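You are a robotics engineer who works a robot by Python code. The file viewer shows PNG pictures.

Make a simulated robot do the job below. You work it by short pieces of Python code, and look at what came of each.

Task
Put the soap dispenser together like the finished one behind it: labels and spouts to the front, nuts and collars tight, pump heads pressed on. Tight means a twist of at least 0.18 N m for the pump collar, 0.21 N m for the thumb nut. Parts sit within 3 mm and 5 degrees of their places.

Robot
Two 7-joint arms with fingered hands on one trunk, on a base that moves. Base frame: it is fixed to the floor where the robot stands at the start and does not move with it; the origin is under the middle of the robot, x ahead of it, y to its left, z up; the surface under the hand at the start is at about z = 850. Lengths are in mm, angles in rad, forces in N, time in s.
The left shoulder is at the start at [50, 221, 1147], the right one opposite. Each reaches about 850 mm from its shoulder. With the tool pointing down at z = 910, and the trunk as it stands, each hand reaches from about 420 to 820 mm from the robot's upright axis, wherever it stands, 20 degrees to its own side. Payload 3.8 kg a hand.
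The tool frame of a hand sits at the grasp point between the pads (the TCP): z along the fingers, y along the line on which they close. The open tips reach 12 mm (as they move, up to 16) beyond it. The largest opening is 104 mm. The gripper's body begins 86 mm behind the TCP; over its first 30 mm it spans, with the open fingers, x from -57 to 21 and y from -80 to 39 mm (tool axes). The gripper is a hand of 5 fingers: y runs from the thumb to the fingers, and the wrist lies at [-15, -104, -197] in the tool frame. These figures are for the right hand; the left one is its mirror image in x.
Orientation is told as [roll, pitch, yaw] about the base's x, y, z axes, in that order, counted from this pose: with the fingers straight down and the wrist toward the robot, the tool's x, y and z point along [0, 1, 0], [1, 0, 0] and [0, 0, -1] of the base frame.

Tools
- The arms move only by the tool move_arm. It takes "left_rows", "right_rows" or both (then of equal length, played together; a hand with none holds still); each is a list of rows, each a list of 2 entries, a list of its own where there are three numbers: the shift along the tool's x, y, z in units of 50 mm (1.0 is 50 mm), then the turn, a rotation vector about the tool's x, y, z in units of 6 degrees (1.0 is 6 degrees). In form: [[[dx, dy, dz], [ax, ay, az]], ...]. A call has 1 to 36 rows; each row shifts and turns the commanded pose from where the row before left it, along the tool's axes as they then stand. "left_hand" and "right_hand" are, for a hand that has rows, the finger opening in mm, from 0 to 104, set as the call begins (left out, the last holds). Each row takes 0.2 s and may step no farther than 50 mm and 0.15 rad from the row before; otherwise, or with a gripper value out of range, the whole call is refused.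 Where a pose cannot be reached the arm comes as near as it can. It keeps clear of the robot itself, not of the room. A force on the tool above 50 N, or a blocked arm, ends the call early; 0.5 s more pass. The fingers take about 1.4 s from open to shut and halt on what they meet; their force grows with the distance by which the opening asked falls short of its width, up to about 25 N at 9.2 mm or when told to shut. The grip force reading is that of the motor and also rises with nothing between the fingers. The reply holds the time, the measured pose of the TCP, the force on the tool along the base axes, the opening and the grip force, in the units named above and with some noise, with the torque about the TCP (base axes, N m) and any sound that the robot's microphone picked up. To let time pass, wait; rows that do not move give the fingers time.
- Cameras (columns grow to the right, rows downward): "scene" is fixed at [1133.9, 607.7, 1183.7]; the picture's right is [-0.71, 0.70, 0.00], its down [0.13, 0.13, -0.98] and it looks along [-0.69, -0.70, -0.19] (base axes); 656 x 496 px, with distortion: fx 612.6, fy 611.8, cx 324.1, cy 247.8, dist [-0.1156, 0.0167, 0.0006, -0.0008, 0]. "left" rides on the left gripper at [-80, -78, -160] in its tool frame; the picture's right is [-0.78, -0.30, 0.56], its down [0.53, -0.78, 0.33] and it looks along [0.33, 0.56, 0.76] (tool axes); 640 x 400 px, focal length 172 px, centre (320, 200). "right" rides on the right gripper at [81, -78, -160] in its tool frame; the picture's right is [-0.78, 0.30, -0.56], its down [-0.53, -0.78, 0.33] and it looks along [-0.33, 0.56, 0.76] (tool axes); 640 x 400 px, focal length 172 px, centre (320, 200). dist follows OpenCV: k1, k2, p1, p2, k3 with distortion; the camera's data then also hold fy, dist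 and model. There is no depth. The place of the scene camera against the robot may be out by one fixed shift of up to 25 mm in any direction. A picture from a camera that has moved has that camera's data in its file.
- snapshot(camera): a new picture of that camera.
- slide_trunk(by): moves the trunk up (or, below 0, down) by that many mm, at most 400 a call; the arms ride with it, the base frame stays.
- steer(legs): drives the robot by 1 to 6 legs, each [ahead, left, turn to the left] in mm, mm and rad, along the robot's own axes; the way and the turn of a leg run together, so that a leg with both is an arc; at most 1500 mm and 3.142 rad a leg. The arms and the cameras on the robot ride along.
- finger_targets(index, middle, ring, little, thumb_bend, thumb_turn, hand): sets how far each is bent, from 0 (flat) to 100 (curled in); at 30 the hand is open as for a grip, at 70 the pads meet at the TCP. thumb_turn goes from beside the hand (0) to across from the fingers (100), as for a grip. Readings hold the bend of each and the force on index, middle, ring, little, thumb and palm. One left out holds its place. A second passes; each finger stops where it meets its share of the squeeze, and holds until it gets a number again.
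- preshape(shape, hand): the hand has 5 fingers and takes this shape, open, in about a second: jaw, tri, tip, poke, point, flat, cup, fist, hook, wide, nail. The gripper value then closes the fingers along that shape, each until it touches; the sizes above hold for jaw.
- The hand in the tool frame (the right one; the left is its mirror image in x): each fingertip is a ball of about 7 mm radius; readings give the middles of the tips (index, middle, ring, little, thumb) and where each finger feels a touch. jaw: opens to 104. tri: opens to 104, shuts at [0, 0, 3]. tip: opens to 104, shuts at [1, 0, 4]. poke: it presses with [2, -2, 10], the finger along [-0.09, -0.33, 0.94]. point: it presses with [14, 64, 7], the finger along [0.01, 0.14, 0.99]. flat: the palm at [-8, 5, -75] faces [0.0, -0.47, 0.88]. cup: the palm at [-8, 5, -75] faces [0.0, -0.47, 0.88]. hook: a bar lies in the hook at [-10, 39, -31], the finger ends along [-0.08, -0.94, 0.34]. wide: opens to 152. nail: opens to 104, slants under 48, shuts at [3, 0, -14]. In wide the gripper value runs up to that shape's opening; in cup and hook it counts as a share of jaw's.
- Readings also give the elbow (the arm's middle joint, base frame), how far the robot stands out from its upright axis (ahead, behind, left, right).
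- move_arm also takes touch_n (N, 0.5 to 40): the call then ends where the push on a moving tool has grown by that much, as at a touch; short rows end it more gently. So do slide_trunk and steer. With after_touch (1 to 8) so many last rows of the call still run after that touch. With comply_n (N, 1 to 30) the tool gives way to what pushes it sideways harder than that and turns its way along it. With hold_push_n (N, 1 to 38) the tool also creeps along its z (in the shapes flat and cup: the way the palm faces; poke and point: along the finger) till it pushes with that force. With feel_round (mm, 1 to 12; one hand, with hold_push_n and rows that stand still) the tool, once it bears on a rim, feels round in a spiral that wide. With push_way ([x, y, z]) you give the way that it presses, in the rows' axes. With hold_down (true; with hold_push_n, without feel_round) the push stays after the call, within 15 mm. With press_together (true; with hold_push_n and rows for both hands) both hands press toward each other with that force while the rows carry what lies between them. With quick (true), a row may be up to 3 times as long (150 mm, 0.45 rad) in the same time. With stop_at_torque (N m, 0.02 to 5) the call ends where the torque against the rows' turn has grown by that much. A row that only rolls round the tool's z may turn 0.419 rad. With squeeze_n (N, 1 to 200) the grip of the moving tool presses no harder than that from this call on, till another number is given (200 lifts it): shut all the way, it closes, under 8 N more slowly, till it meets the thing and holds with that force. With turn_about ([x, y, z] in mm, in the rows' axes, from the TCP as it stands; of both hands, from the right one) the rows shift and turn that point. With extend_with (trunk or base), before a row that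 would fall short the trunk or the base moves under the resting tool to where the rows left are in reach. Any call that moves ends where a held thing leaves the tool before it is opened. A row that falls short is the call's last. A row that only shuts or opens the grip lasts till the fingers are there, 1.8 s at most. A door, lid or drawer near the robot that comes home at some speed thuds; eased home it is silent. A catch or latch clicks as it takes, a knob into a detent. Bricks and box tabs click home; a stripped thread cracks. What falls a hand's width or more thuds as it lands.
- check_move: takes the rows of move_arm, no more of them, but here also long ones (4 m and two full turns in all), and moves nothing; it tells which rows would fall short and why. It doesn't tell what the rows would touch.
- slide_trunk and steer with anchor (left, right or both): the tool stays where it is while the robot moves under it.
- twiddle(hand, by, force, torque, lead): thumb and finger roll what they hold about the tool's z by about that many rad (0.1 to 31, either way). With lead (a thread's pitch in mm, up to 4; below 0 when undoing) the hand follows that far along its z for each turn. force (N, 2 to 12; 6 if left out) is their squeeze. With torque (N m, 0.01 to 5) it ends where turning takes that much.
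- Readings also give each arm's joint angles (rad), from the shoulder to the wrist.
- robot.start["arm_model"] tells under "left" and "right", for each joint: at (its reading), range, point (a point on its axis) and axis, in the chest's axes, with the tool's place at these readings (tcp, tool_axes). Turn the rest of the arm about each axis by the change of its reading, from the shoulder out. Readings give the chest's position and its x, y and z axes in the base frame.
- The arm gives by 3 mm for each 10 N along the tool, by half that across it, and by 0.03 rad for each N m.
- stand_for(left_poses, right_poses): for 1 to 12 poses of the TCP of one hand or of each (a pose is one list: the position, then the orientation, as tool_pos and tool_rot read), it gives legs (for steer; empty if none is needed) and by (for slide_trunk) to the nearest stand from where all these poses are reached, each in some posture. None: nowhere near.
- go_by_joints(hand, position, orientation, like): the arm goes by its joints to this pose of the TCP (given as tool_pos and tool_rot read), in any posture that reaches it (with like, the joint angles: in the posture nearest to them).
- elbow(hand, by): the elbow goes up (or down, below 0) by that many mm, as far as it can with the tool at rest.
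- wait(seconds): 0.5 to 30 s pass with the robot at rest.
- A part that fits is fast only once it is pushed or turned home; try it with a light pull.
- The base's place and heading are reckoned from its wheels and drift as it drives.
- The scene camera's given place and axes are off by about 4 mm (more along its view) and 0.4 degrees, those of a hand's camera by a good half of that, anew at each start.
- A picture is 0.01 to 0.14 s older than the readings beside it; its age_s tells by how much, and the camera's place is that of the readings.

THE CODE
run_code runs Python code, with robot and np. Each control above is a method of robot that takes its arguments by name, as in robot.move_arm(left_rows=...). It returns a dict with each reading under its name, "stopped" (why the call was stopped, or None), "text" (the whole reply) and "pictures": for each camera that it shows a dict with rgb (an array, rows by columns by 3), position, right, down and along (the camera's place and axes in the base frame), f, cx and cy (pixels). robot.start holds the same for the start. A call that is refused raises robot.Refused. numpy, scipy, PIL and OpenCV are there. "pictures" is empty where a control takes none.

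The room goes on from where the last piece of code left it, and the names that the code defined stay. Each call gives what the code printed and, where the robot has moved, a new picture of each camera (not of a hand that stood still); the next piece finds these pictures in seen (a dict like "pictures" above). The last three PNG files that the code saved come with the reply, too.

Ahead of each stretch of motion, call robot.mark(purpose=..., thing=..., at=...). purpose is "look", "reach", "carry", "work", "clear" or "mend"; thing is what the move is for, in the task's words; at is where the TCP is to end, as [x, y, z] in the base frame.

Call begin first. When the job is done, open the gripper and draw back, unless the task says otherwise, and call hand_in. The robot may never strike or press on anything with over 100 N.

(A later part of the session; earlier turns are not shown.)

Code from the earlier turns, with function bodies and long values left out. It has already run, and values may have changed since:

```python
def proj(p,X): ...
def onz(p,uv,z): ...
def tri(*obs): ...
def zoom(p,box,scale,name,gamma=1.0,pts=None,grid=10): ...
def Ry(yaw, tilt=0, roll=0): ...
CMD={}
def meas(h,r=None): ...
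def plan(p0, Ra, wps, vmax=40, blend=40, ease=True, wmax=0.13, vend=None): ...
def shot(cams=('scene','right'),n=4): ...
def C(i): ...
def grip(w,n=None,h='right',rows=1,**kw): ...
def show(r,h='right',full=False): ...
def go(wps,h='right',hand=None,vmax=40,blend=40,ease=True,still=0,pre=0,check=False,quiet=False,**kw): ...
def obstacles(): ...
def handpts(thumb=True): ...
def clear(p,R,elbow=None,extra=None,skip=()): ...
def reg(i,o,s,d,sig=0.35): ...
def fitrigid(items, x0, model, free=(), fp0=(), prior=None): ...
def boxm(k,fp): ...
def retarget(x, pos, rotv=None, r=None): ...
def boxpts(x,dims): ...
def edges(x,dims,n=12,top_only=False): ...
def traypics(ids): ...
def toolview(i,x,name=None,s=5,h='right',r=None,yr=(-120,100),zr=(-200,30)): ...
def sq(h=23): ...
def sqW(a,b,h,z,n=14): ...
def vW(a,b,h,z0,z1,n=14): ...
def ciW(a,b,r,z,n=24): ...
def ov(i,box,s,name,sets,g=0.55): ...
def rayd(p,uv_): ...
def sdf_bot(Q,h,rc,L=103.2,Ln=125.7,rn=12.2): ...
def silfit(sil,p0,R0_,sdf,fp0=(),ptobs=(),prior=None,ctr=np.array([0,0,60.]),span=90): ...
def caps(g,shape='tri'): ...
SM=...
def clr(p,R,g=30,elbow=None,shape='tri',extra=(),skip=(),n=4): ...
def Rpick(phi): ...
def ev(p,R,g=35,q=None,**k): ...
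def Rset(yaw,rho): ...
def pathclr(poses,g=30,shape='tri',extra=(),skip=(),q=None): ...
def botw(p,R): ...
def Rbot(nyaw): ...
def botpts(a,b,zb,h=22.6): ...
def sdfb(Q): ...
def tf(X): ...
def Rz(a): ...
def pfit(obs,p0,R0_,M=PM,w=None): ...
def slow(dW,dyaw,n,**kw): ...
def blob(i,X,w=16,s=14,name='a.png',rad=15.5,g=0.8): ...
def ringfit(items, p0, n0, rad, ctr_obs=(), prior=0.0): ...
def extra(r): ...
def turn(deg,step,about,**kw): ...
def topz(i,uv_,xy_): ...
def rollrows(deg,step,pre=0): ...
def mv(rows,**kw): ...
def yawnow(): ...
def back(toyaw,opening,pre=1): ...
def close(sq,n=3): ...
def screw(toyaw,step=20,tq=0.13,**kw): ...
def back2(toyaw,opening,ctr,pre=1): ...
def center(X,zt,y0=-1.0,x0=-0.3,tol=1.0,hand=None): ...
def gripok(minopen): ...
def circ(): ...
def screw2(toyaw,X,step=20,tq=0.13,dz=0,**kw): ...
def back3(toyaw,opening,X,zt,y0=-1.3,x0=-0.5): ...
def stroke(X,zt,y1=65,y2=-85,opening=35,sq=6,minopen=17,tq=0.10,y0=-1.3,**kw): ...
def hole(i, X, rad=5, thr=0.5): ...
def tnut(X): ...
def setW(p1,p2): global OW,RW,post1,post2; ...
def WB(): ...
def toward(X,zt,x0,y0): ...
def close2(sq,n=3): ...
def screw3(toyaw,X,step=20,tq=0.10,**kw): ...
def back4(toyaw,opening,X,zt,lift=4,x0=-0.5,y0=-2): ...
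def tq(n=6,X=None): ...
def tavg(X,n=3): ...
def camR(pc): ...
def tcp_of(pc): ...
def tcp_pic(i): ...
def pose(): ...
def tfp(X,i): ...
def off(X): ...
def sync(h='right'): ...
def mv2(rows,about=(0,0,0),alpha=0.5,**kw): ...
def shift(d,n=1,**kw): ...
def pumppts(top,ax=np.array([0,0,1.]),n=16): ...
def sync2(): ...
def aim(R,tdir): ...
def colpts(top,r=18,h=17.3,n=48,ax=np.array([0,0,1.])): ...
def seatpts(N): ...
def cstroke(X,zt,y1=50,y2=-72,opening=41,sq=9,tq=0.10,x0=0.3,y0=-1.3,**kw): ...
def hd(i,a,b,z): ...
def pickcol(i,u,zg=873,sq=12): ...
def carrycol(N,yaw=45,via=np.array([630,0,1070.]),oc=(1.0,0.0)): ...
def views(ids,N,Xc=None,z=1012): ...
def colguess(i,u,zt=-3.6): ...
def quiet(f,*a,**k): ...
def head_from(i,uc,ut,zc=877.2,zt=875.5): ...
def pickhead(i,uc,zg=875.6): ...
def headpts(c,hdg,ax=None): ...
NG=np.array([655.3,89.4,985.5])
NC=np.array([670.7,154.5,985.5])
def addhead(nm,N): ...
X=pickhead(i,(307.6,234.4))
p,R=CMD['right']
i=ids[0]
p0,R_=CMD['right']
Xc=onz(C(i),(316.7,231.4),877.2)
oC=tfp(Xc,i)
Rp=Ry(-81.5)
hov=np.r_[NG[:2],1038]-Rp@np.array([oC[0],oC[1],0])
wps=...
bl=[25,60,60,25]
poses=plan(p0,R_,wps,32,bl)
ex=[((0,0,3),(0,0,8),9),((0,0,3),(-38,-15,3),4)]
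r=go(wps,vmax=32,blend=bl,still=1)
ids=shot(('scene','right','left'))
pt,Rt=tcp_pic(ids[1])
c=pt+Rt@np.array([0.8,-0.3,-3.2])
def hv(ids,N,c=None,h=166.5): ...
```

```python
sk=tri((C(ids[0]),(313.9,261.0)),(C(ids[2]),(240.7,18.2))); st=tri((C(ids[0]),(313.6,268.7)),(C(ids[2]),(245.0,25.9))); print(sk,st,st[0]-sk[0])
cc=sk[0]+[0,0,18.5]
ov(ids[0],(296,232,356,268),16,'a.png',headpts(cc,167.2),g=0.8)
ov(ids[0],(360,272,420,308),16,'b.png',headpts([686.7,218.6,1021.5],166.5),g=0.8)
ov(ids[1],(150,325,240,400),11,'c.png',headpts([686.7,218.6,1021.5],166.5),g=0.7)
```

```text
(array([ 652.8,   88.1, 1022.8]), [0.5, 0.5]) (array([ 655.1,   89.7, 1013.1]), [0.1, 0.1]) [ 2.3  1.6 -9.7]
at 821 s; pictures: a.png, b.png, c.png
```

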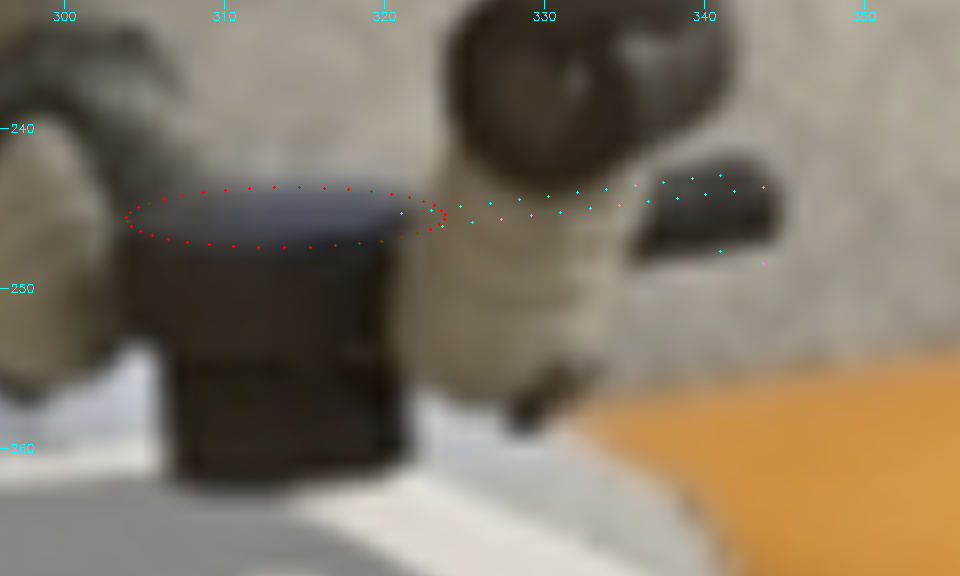

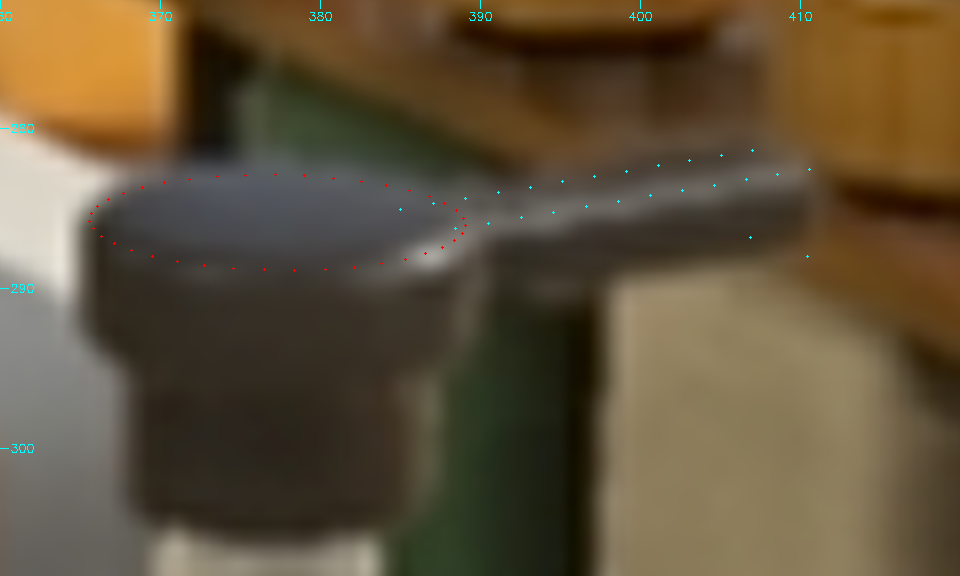

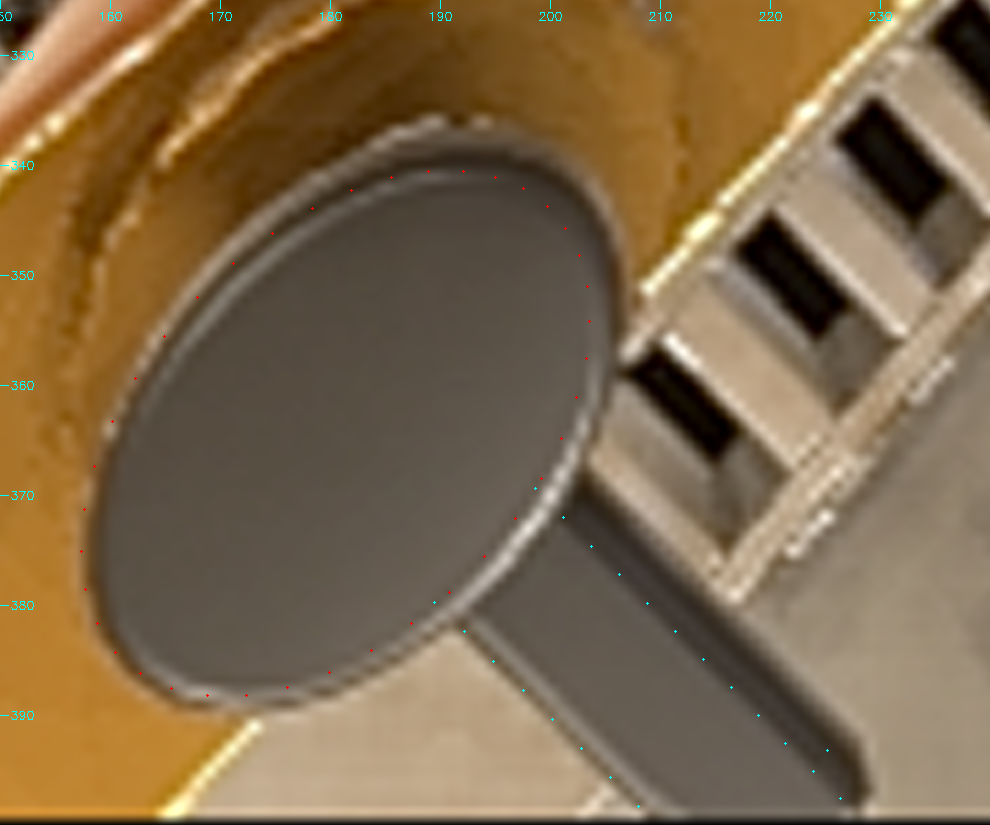

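```python
p,R=CMD['right']; R2=Ry(-82.3)
r=go([(p+[2.1,1.4,-4],R2),(p+[2.1,1.4,-19],R2)],vmax=2.0,blend=1.5,ease=False,touch_n=4)
print(extra(r)); print(pose()[0])
ids=shot(('scene','right','left'))
pt,Rt=tcp_pic(ids[1]); c=pt+Rt@np.array([0.8,-0.3,-2.4]); print(c,c-NG,yawnow())
hv(ids,NG,c,yawnow()-111.2)
```

```text
t=824.0 right pos [ 656.2   90.7 1025.5] yaw/tilt/roll [-82.1    0.17  -0.11] F [-1.6, -0.1, -1.0] T [-0.01, 0.03, 0.01] open 20.9 grip 10.3 ff [5.1, 2.5, 0.0, 0.0, 8.5, 0.0] elbow [371.2, -16.7, 1228.5] stopped=stopped in row 10 (right hand): the force on the tool changed by as much as was asked; the commanded pose now lies on the row's line, as far along as the tool got
    cmd-meas [-0.1 -0.6  0. ] [-0.15 -0.14 -0.2 ] rows 10
["right joints allow a turn about the tool's z of: [0.349, -3.142]", "stopped in row 10 (right hand): the force on the tool changed by as much as was asked; the commanded pose now lies on the row's line, as far along as the tool got"]
[ 656.52   91.23 1024.87]
pics ['s170', 'r170', 'l170']
[ 657.27   91.63 1027.27] [ 1.97  2.23 41.77] -82.10485204224696
at 824 s; pictures: scene, right, a.png, b.png, c.png
```

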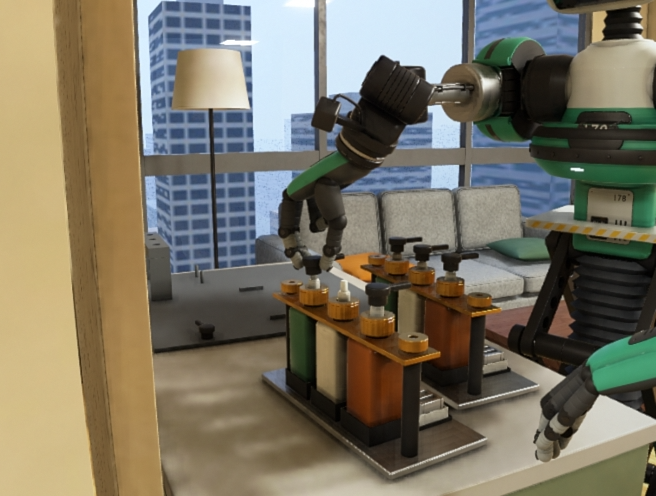

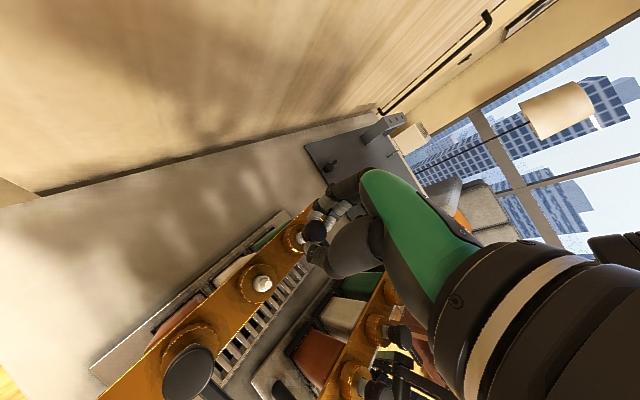

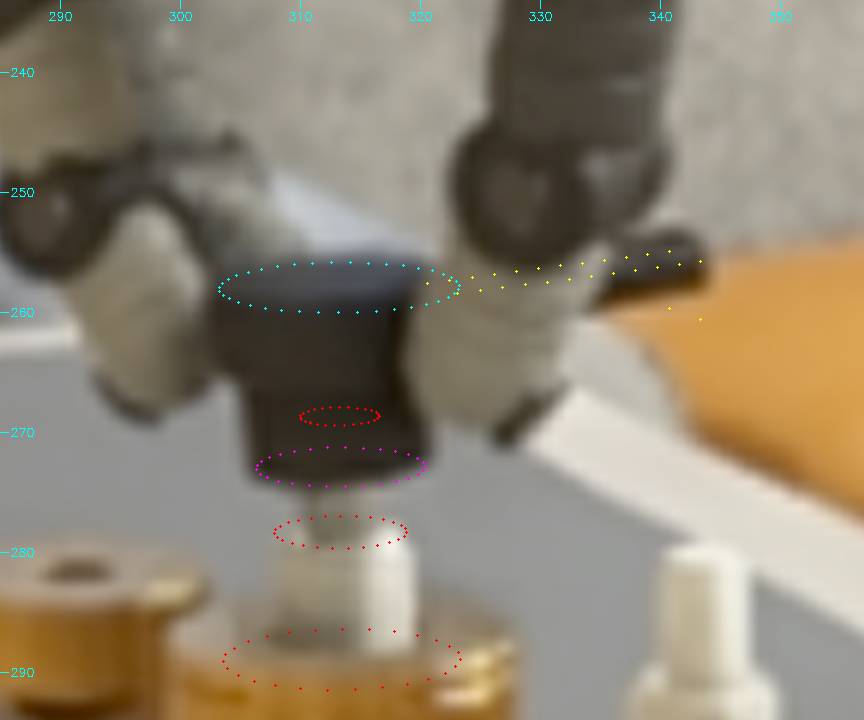

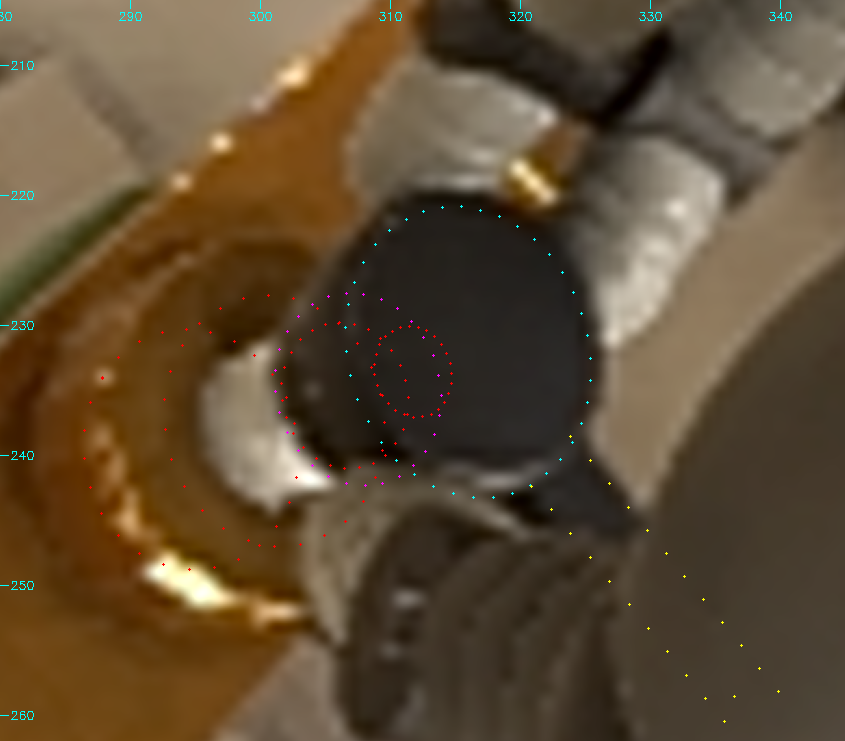

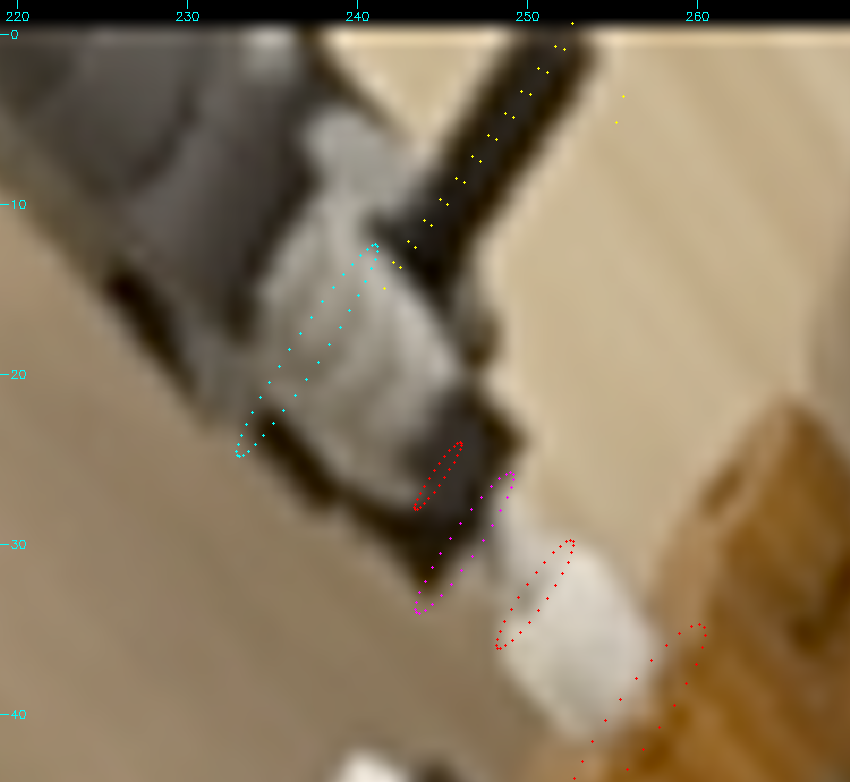

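```python
robot.mark(purpose='work',thing='pump head',at=[float(NG[0]),float(NG[1]),1019.])
p,R=CMD['right']
r=go([(p+[-0.9,-0.4,0],R)],hand=11,squeeze_n=18,vmax=2,ease=False,still=2)
p,R=CMD['right']
r=go([(p+[0,0,-11.5],R)],vmax=1.4,ease=False,touch_n=20)
print(extra(r)); print(pose()[0]); show(r,'right',True)
ids=shot(('scene','right','left'))
pt,Rt=tcp_pic(ids[1]); c=np.r_[NG[:2],1021.5]; print(pt,yawnow())
hv(ids,NG,c,166.5)
```

```text
t=824.8 right pos [ 655.    90.  1025.8] yaw/tilt/roll [-82.1    0.06  -0.  ] F [0.9, 0.9, 0.6] T [0.04, 0.03, 0.02] open 20.3 grip 12.7 ff [6.7, 4.0, 0.0, 0.1, 10.6, 0.1] elbow [370.2, -16.7, 1233.4] stopped=None
    {'right_mean force': [-0.04, 0.31, 0.79]}
    cmd-meas [ 0.2 -0.3 -0.3] [-0.06 -0.01 -0.2 ] rows 3
t=827.0 right pos [ 654.6   91.6 1017.4] yaw/tilt/roll [-82.1    0.11   0.17] F [-1.9, 0.8, 8.6] T [-0.03, -0.05, -0.01] open 19.5 grip 18.2 ff [10.0, 6.8, 0.1, 0.1, 17.3, 0.1] elbow [369.5, -17.1, 1229.5] stopped=None
    {'heard': 'snap'}
    cmd-meas [ 0.6 -1.9 -3.4] [-0.14  0.15 -0.19] rows 9
["right joints allow a turn about the tool's z of: [0.349, -3.316]", 'heard: snap']
[ 654.25   90.64 1017.46]
t=827.0 right pos [ 654.6   91.6 1017.4] yaw/tilt/roll [-82.1    0.11   0.17] F [-1.9, 0.8, 8.6] T [-0.03, -0.05, -0.01] open 19.5 grip 18.2 ff [10.0, 6.8, 0.1, 0.1, 17.3, 0.1] elbow [369.5, -17.1, 1229.5] stopped=None
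    {'right_touch': [[6.7, 11.8, 2.8], [-6.8, 11.1, 3.5], None, None, [-0.7, -12.0, 2.1]], 'heard': 'snap'}
    tips [[9.5, 16.6, 3.9], [-10.3, 14.2, 2.9], [-26.1, -3.8, -66.3], [-36.5, -6.0, -70.7], [-0.8, -17.2, 2.1]] q [1.525, 0.176, -1.529, 0.949, 0.942, -1.906, 2.121] chest [37.7, 228.6, 1255.1]
pics ['s171', 'r171', 'l171']
[ 654.25   90.64 1017.46] -82.10485204224699
at 827 s; pictures: scene, right, a.png, b.png, c.png
```

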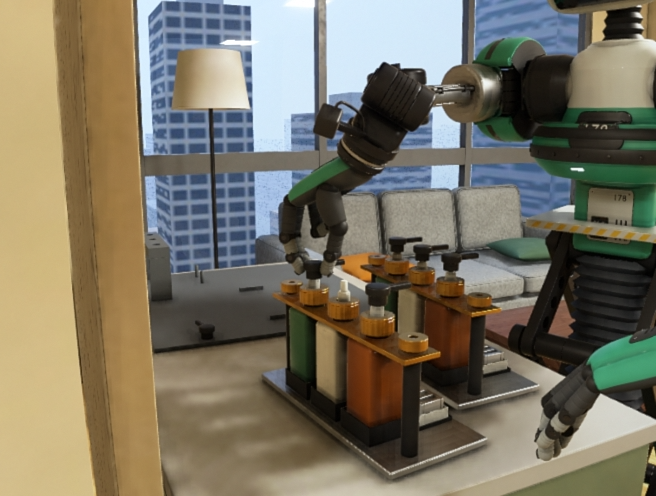

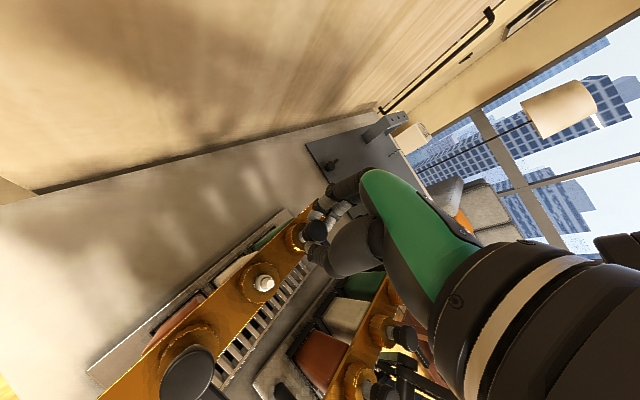

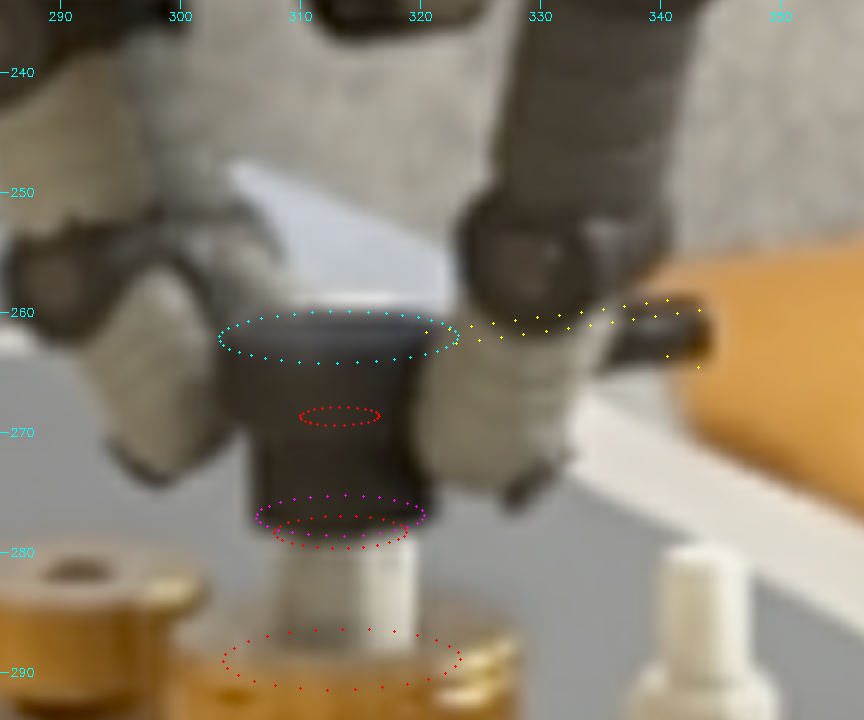

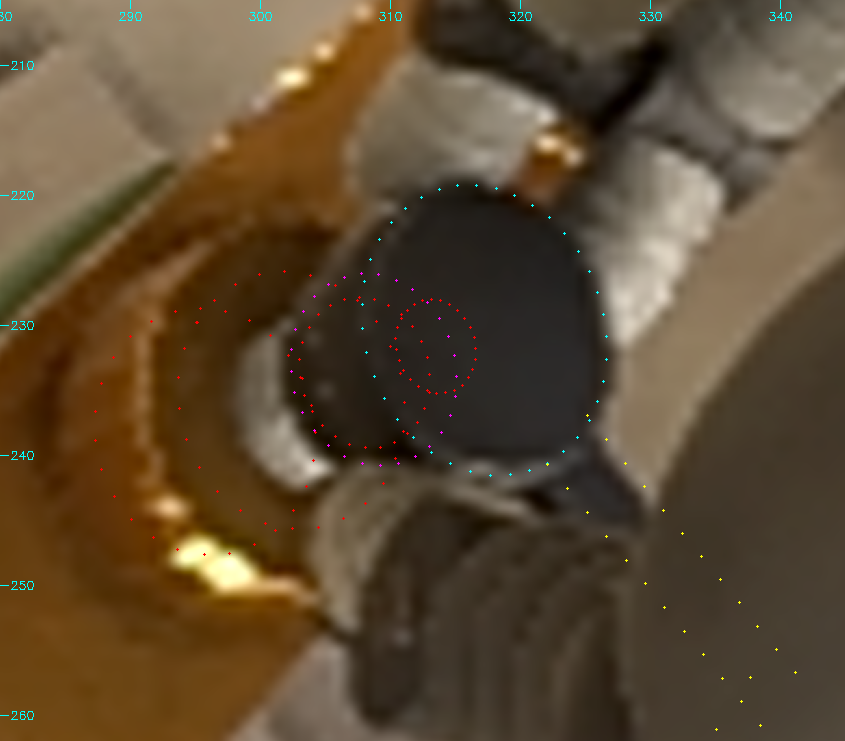

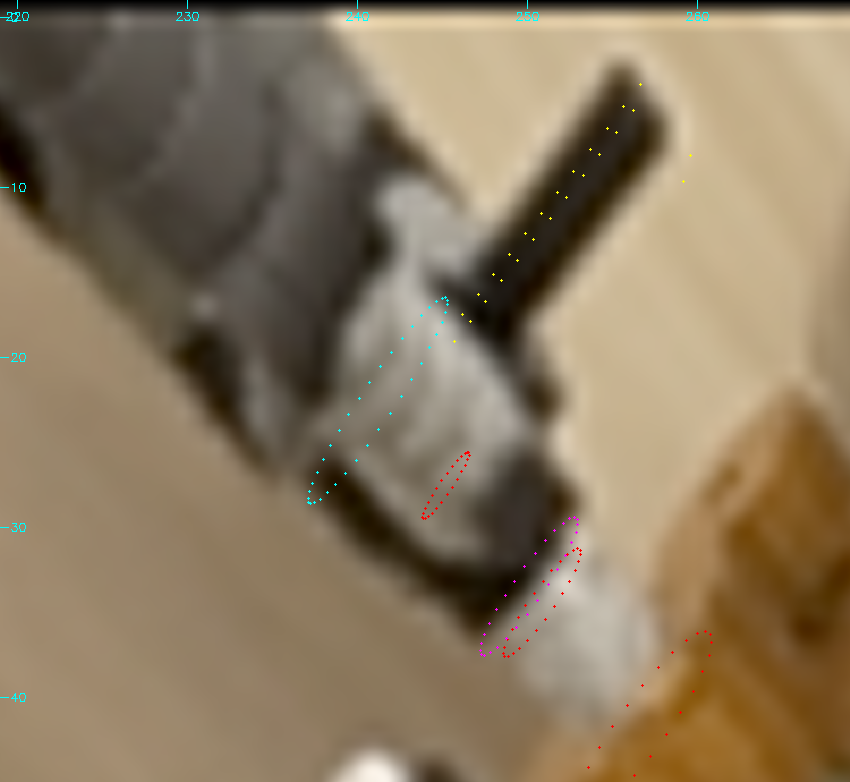

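```python
p,R=CMD['right']
r=go([(np.r_[p[:2]+[-0.5,0.3],1020.5],R)],vmax=2.5,ease=False,still=2)
addhead('green',NG)
p,R=CMD['right']; Ra_=Ry(19)
HA=np.array([644.2,-169.3,899.0])
wps=[(p+[0,0,42],R),(np.array([630,-50,1055]),Ry(-35)),(HA+[0,0,50],Ra_),(HA,Ra_)]
bl=[25,60,30]
poses=plan(p,R,wps,38,bl)
pathclr(poses[2:],37,'tri')
go(wps,vmax=38,blend=bl,check=True); print(len(poses))
print(clr(HA-[0,0,24],Ra_,37,None,'tri',skip=('headA',),n=5))
```

```text
t=828.2 right pos [ 655.2   91.2 1019.1] yaw/tilt/roll [-81.99   0.11   0.06] F [-0.3, 0.7, -0.1] T [-0.04, 0.01, 0.02] open 19.0 grip 12.8 ff [8.2, 5.4, 0.0, 0.0, 11.3, 0.0] elbow [366.7, -17.6, 1229.2] stopped=None
    {'right_mean force': [-0.37, 0.08, 0.07]}
    cmd-meas [-0.5 -1.2  1.4] [-0.12  0.04 -0.31] rows 5
margin 0.29 [('headA', 23), ('greenH', 27), ('greenS0', 29), ('greenS1', 29), ('mat', 29), ('greenS2', 31), ('greenS3', 33)]
18 every row is in reach
18
[('mat', 5), ('wall', 62), ('mnut', 124), ('mplate', 126), ('post1', 151)]
at 828 s; pictures: scene
```

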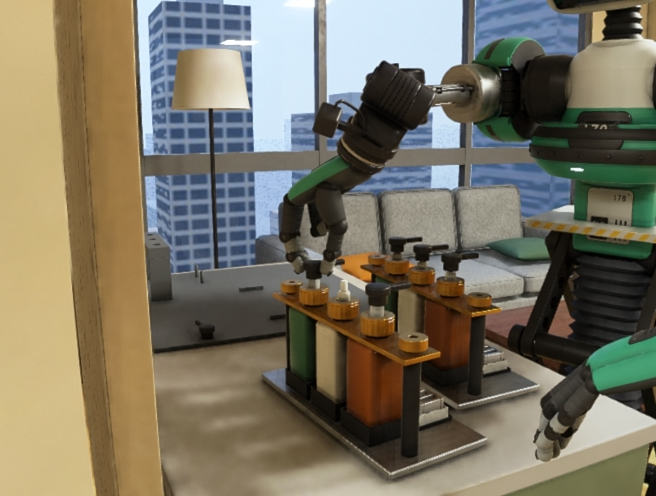

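```python
r=go([(p+[0,0,2.2],R)],vmax=2.5,ease=False,still=2)
fz=r['right_mean force'][2]; print(fz)
if fz<-1.2:
    p,R=CMD['right']
    robot.mark(purpose='clear',thing='pump head',at=[float(p[0]),float(p[1]),float(p[2]+40)])
    r=grip(37,10,rows=3)
    robot.mark(purpose='reach',thing='pump head',at=[644.2,-169.3,875.6])
    r=go(wps,vmax=38,blend=bl,still=1)
    ids=shot(('scene','right','left')); i=ids[1]
    ov(i,(270,200,350,275),11,'a.png',headpts([644.2,-169.3,877.2],-101),g=0.65)
    zoom(C(ids[0]),(290,225,480,350),5,'b.png',gamma=0.8)
```

```text
t=829.0 right pos [ 654.7   89.5 1018.5] yaw/tilt/roll [-81.99   0.23  -0.06] F [-0.8, 1.4, -4.3] T [0.0, 0.03, 0.02] open 18.5 grip 17.4 ff [9.2, 6.4, 0.0, 0.0, 14.2, 0.0] elbow [371.2, -17.2, 1227.1] stopped=None
    {'right_mean force': [-0.79, 0.89, -3.95]}
    cmd-meas [-0.   0.5  4.2] [-0.22 -0.09 -0.31] rows 3
-3.95
t=831.3 right pos [ 654.1   90.6 1019. ] yaw/tilt/roll [-82.1    0.11   0.06] F [0.3, -0.7, -0.1] T [0.0, 0.02, 0.0] open 36.9 grip 0.0 ff [0.0, 0.0, 0.0, 0.0, 0.0, 0.0] elbow [370.5, -15.9, 1228.1] stopped=None
    {'right_mean force': [0.22, 0.4, -0.51]}
    tips [[8.0, 26.1, 3.8], [-7.8, 25.1, 3.0], [-25.0, -7.3, -56.6], [-36.5, -7.7, -62.0], [-0.1, -27.0, 2.8]] q [1.527, 0.185, -1.522, 0.965, 0.944, -1.916, 2.122] chest [39.4, 228.2, 1254.8]
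t=835.5 right pos [ 644.8 -168.5  896.3] yaw/tilt/roll [19.31  0.11  0.17] F [0.0, 0.8, 1.0] T [0.0, -0.05, 0.02] open 37.2 grip 0.0 ff [0.0, 0.0, 0.0, 0.1, 0.1, 0.0] elbow [234.8, -233.3, 1196.3] stopped=None
    cmd-meas [-0.6 -0.8  2.7] [-0.12 -0.16 -0.31] rows 19
pics ['s172', 'r172', 'l172']
at 835 s; pictures: scene, right, a.png, b.png
```

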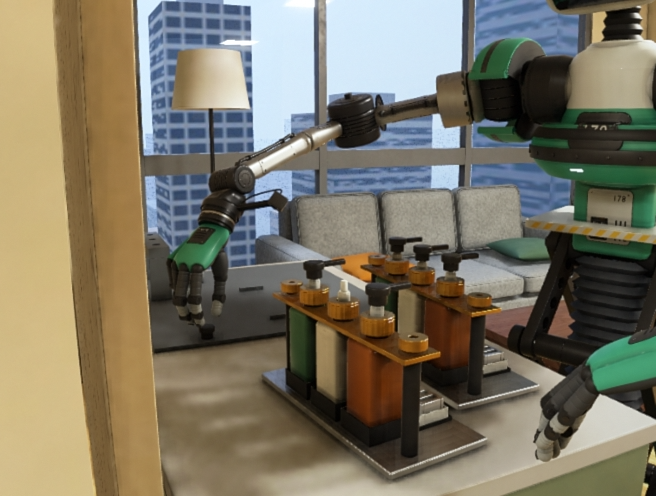

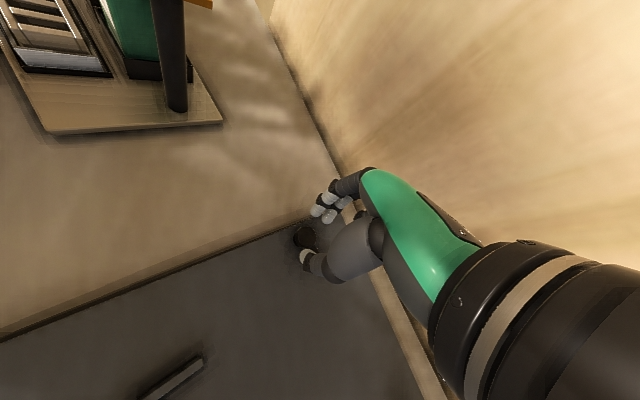

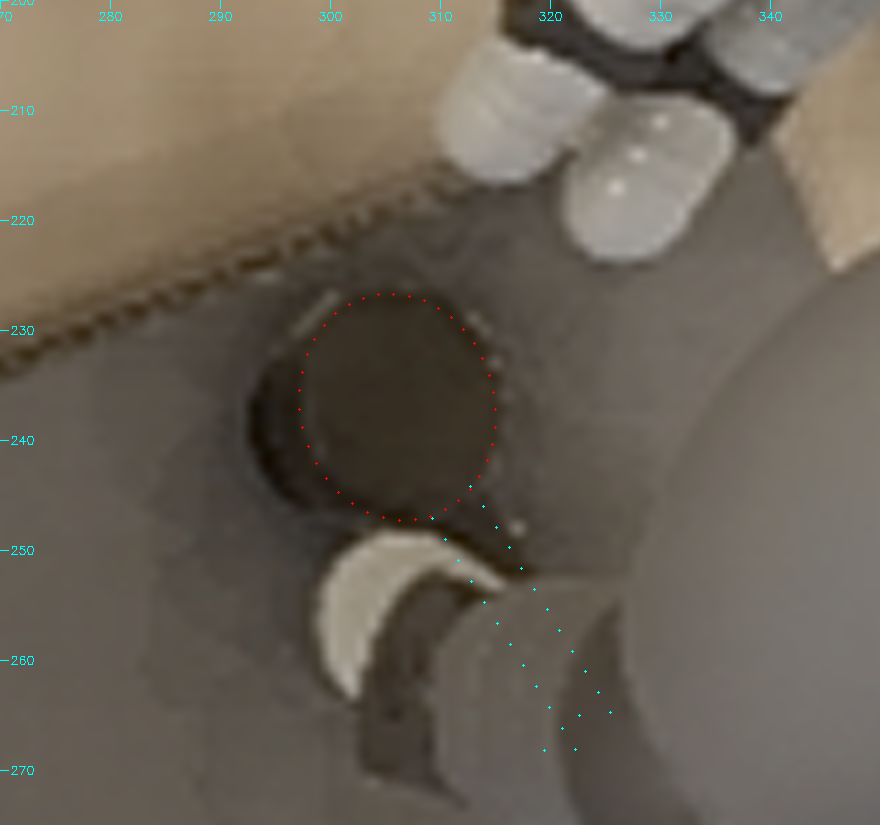

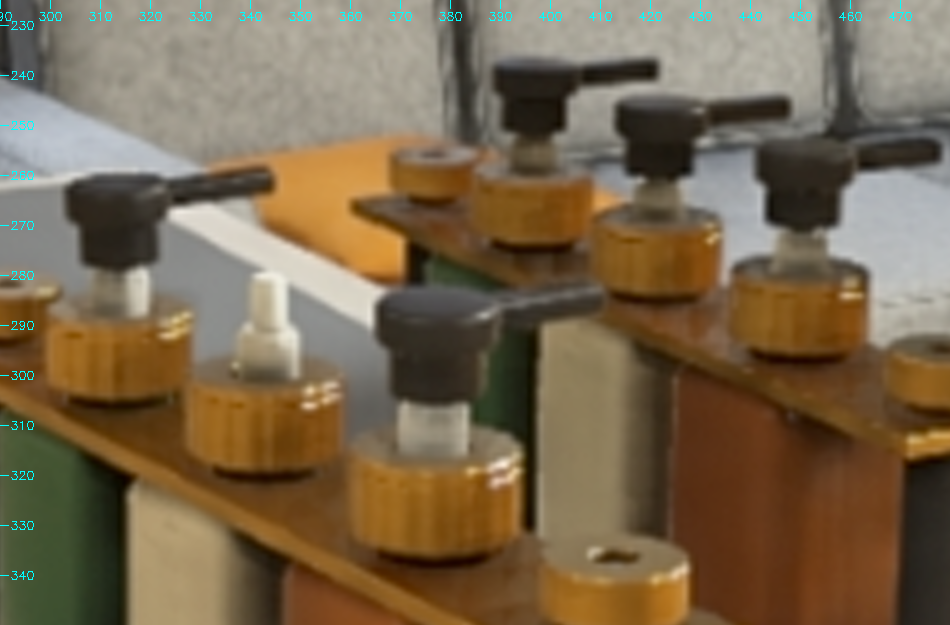

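```python
X=pickhead(i,(306.6,236.6),875.0)
ids=shot(('right',)); i=ids[0]
ov(i,(280,200,350,265),10,'a.png',headpts(X,-101),g=0.65)
z=(tcp_pic(i)[0][2]+meas('right')[0][2])/2; print(z,tfp(X,i))
```

```text
[ 644.58 -169.39  877.2 ] [-0.9 -0.7 21. ]
t=837.0 right pos [ 644.6 -169.2  874.8] yaw/tilt/roll [19.31  0.11  0.06] F [0.0, -0.2, -0.3] T [0.04, -0.01, 0.0] open 37.2 grip 0.0 ff [0.0, 0.0, 0.1, 0.0, 0.0, 0.0] elbow [237.8, -228.1, 1188.5] stopped=None
    cmd-meas [-0.2 -1.   1.9] [ 0.16  0.01 -0.04] rows 4
[ 644.12 -169.17  874.83]
pics ['r173']
874.8169577319823 [-0.4  0.4 -2.4]
at 837 s; pictures: scene, right, a.png
```

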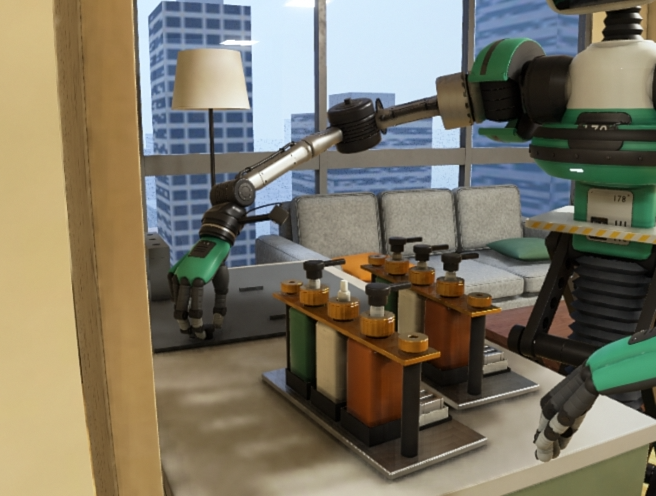

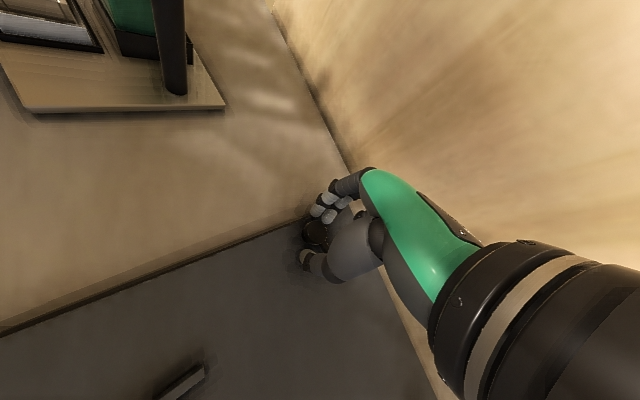

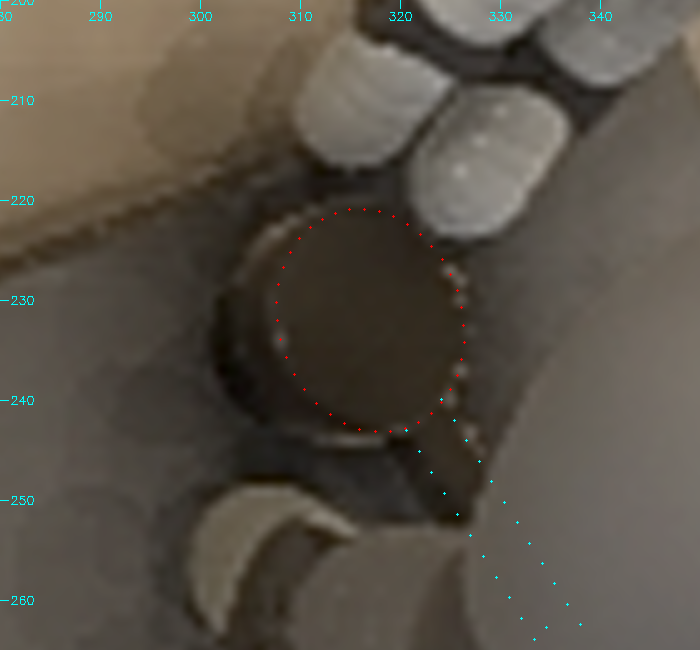

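```python
r=grip(14.5,11,rows=5)
ids=shot(('right','scene')); i=ids[0]
ov(i,(280,200,350,265),10,'b.png',headpts(X,-101),g=0.65)
SM.pop('headA',None)
sync2(); p0,R_=CMD['right']
Rp=Ry(-73.3)
hov=np.r_[NC[:2],1038]-Rp@np.array([0.6,-0.4,0])
wps=[(p0+[0,0,55],R_),(np.array([635,-110,1030]),Ry(-10)),(np.array([650,30,1080]),Ry(-50)),(np.r_[hov[:2],1072],Rp),(hov,Rp)]
bl=[25,60,60,25]
poses=plan(p0,R_,wps,32,bl)
ex=[((0,0,3),(0,0,8),9),((0,0,3),(-35.5,-20.5,3),4)]
pathclr(poses[2:],19,'tri',ex)
go(wps+[(hov+[0,0,-24],Rp)],vmax=32,blend=bl+[0],check=True);
print(clr(hov-[0,0,21],Rp,37,None,'tri',skip=('creamP','creamB'),n=6))
```

```text
t=838.9 right pos [ 644.6 -169.3  875. ] yaw/tilt/roll [19.31  0.06  0.06] F [0.1, -0.3, 0.6] T [0.0, 0.0, 0.0] open 18.8 grip 7.4 ff [4.3, 2.2, 0.0, 0.0, 6.8, 0.0] elbow [237.8, -228.1, 1188.5] stopped=None
    {'right_mean force': [-0.22, -0.08, 0.2], 'right_touch': [[6.7, 11.6, 3.8], [-6.2, 12.2, 3.3], None, None, [1.0, -13.0, 3.2]]}
    tips [[8.7, 15.0, 3.6], [-8.4, 15.8, 3.1], [-24.9, -7.0, -63.4], [-36.3, -8.6, -69.2], [-0.1, -18.2, 3.4]] q [1.227, 1.03, -1.527, 1.152, 1.73, -0.6, -0.354] chest [39.9, 227.4, 1253.3]
pics ['r174', 's174']
margin 0.23 [('creamP', 7), ('creamB', 19), ('greenH', 22), ('creamN', 29), ('orangeH', 31), ('greenP', 35), ('greenS0', 36)]
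19 every row is in reach
[('greenH', 4), ('greenP', 16), ('greenN', 17), ('orangeH', 17), ('orangeS1', 19), ('greenB', 19)]
at 839 s; pictures: scene, right, b.png
```

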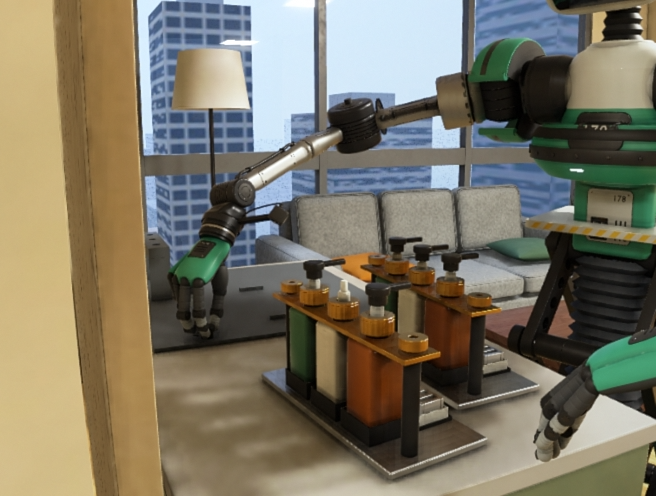

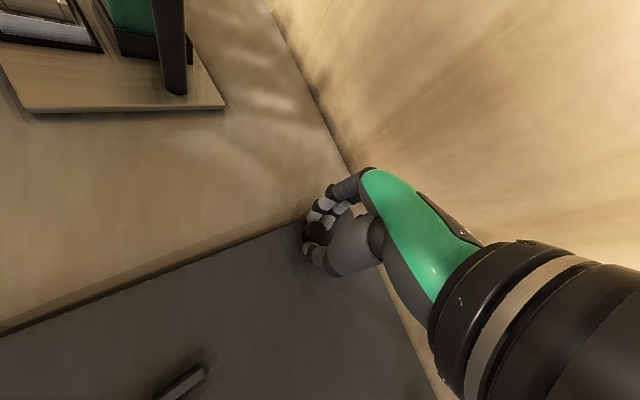

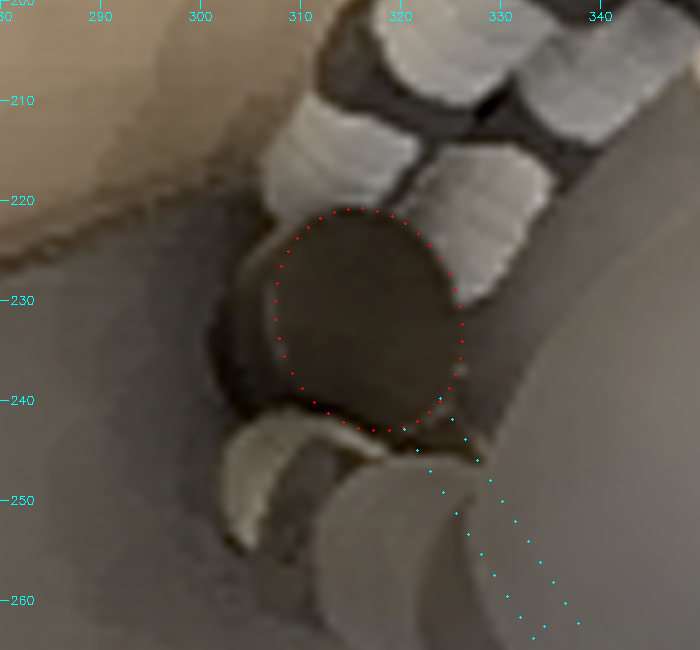

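```python
for g_ in (19,30): print(g_,clr(hov-[0,0,21],Rp,g_,None,'tri',skip=('creamP','creamB'),n=4))
robot.mark(purpose='carry',thing='pump head',at=[float(NC[0]),float(NC[1]),1019.])
r=go(wps,vmax=32,blend=bl,still=1); show(r,'right',True)
ids=shot(('scene','right','left'))
pt,Rt=tcp_pic(ids[1]); c=pt+Rt@np.array([0.3,0.0,-2.2]); print(c,c-NC,yawnow())
hv(ids,NC,c,yawnow()-120.2)
```

```text
19 [('greenH', 11), ('creamN', 13), ('greenP', 22), ('orangeH', 24)]
30 [('greenH', 7), ('creamN', 17), ('greenP', 18), ('greenN', 20)]
t=843.2 right pos [ 670.   154.6 1038.7] yaw/tilt/roll [-73.28   0.    -0.06] F [0.3, 0.1, 0.2] T [0.01, 0.0, 0.01] open 16.7 grip 6.0 ff [5.2, 2.7, 0.1, 0.2, 6.0, 0.0] elbow [368.9, 44.1, 1243.9] stopped=None
    cmd-meas [ 0.2 -0.7 -0.7] [ 0.02 -0.05 -0.02] rows 19
t=843.2 right pos [ 670.   154.6 1038.7] yaw/tilt/roll [-73.28   0.    -0.06] F [0.3, 0.1, 0.2] T [0.01, 0.0, 0.01] open 16.7 grip 6.0 ff [5.2, 2.7, 0.1, 0.2, 6.0, 0.0] elbow [368.9, 44.1, 1243.9] stopped=None
    {'right_touch': [[6.9, 12.8, 3.4], [-5.8, 12.2, 3.3], None, None, [0.9, -11.8, 2.1]]}
    tips [[9.1, 15.9, 3.8], [-8.2, 15.8, 4.0], [-25.2, -4.5, -65.4], [-37.8, -4.9, -71.2], [-0.1, -18.2, 3.4]] q [1.578, -0.019, -1.56, 0.757, 0.951, -1.838, 1.981] chest [39.7, 228.1, 1254.6]
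pics ['s175', 'r175', 'l175']
[ 670.7   154.33 1040.27] [-0.   -0.17 54.77] -73.28130199723228
at 843 s; pictures: scene, right, a.png, b.png, c.png
```

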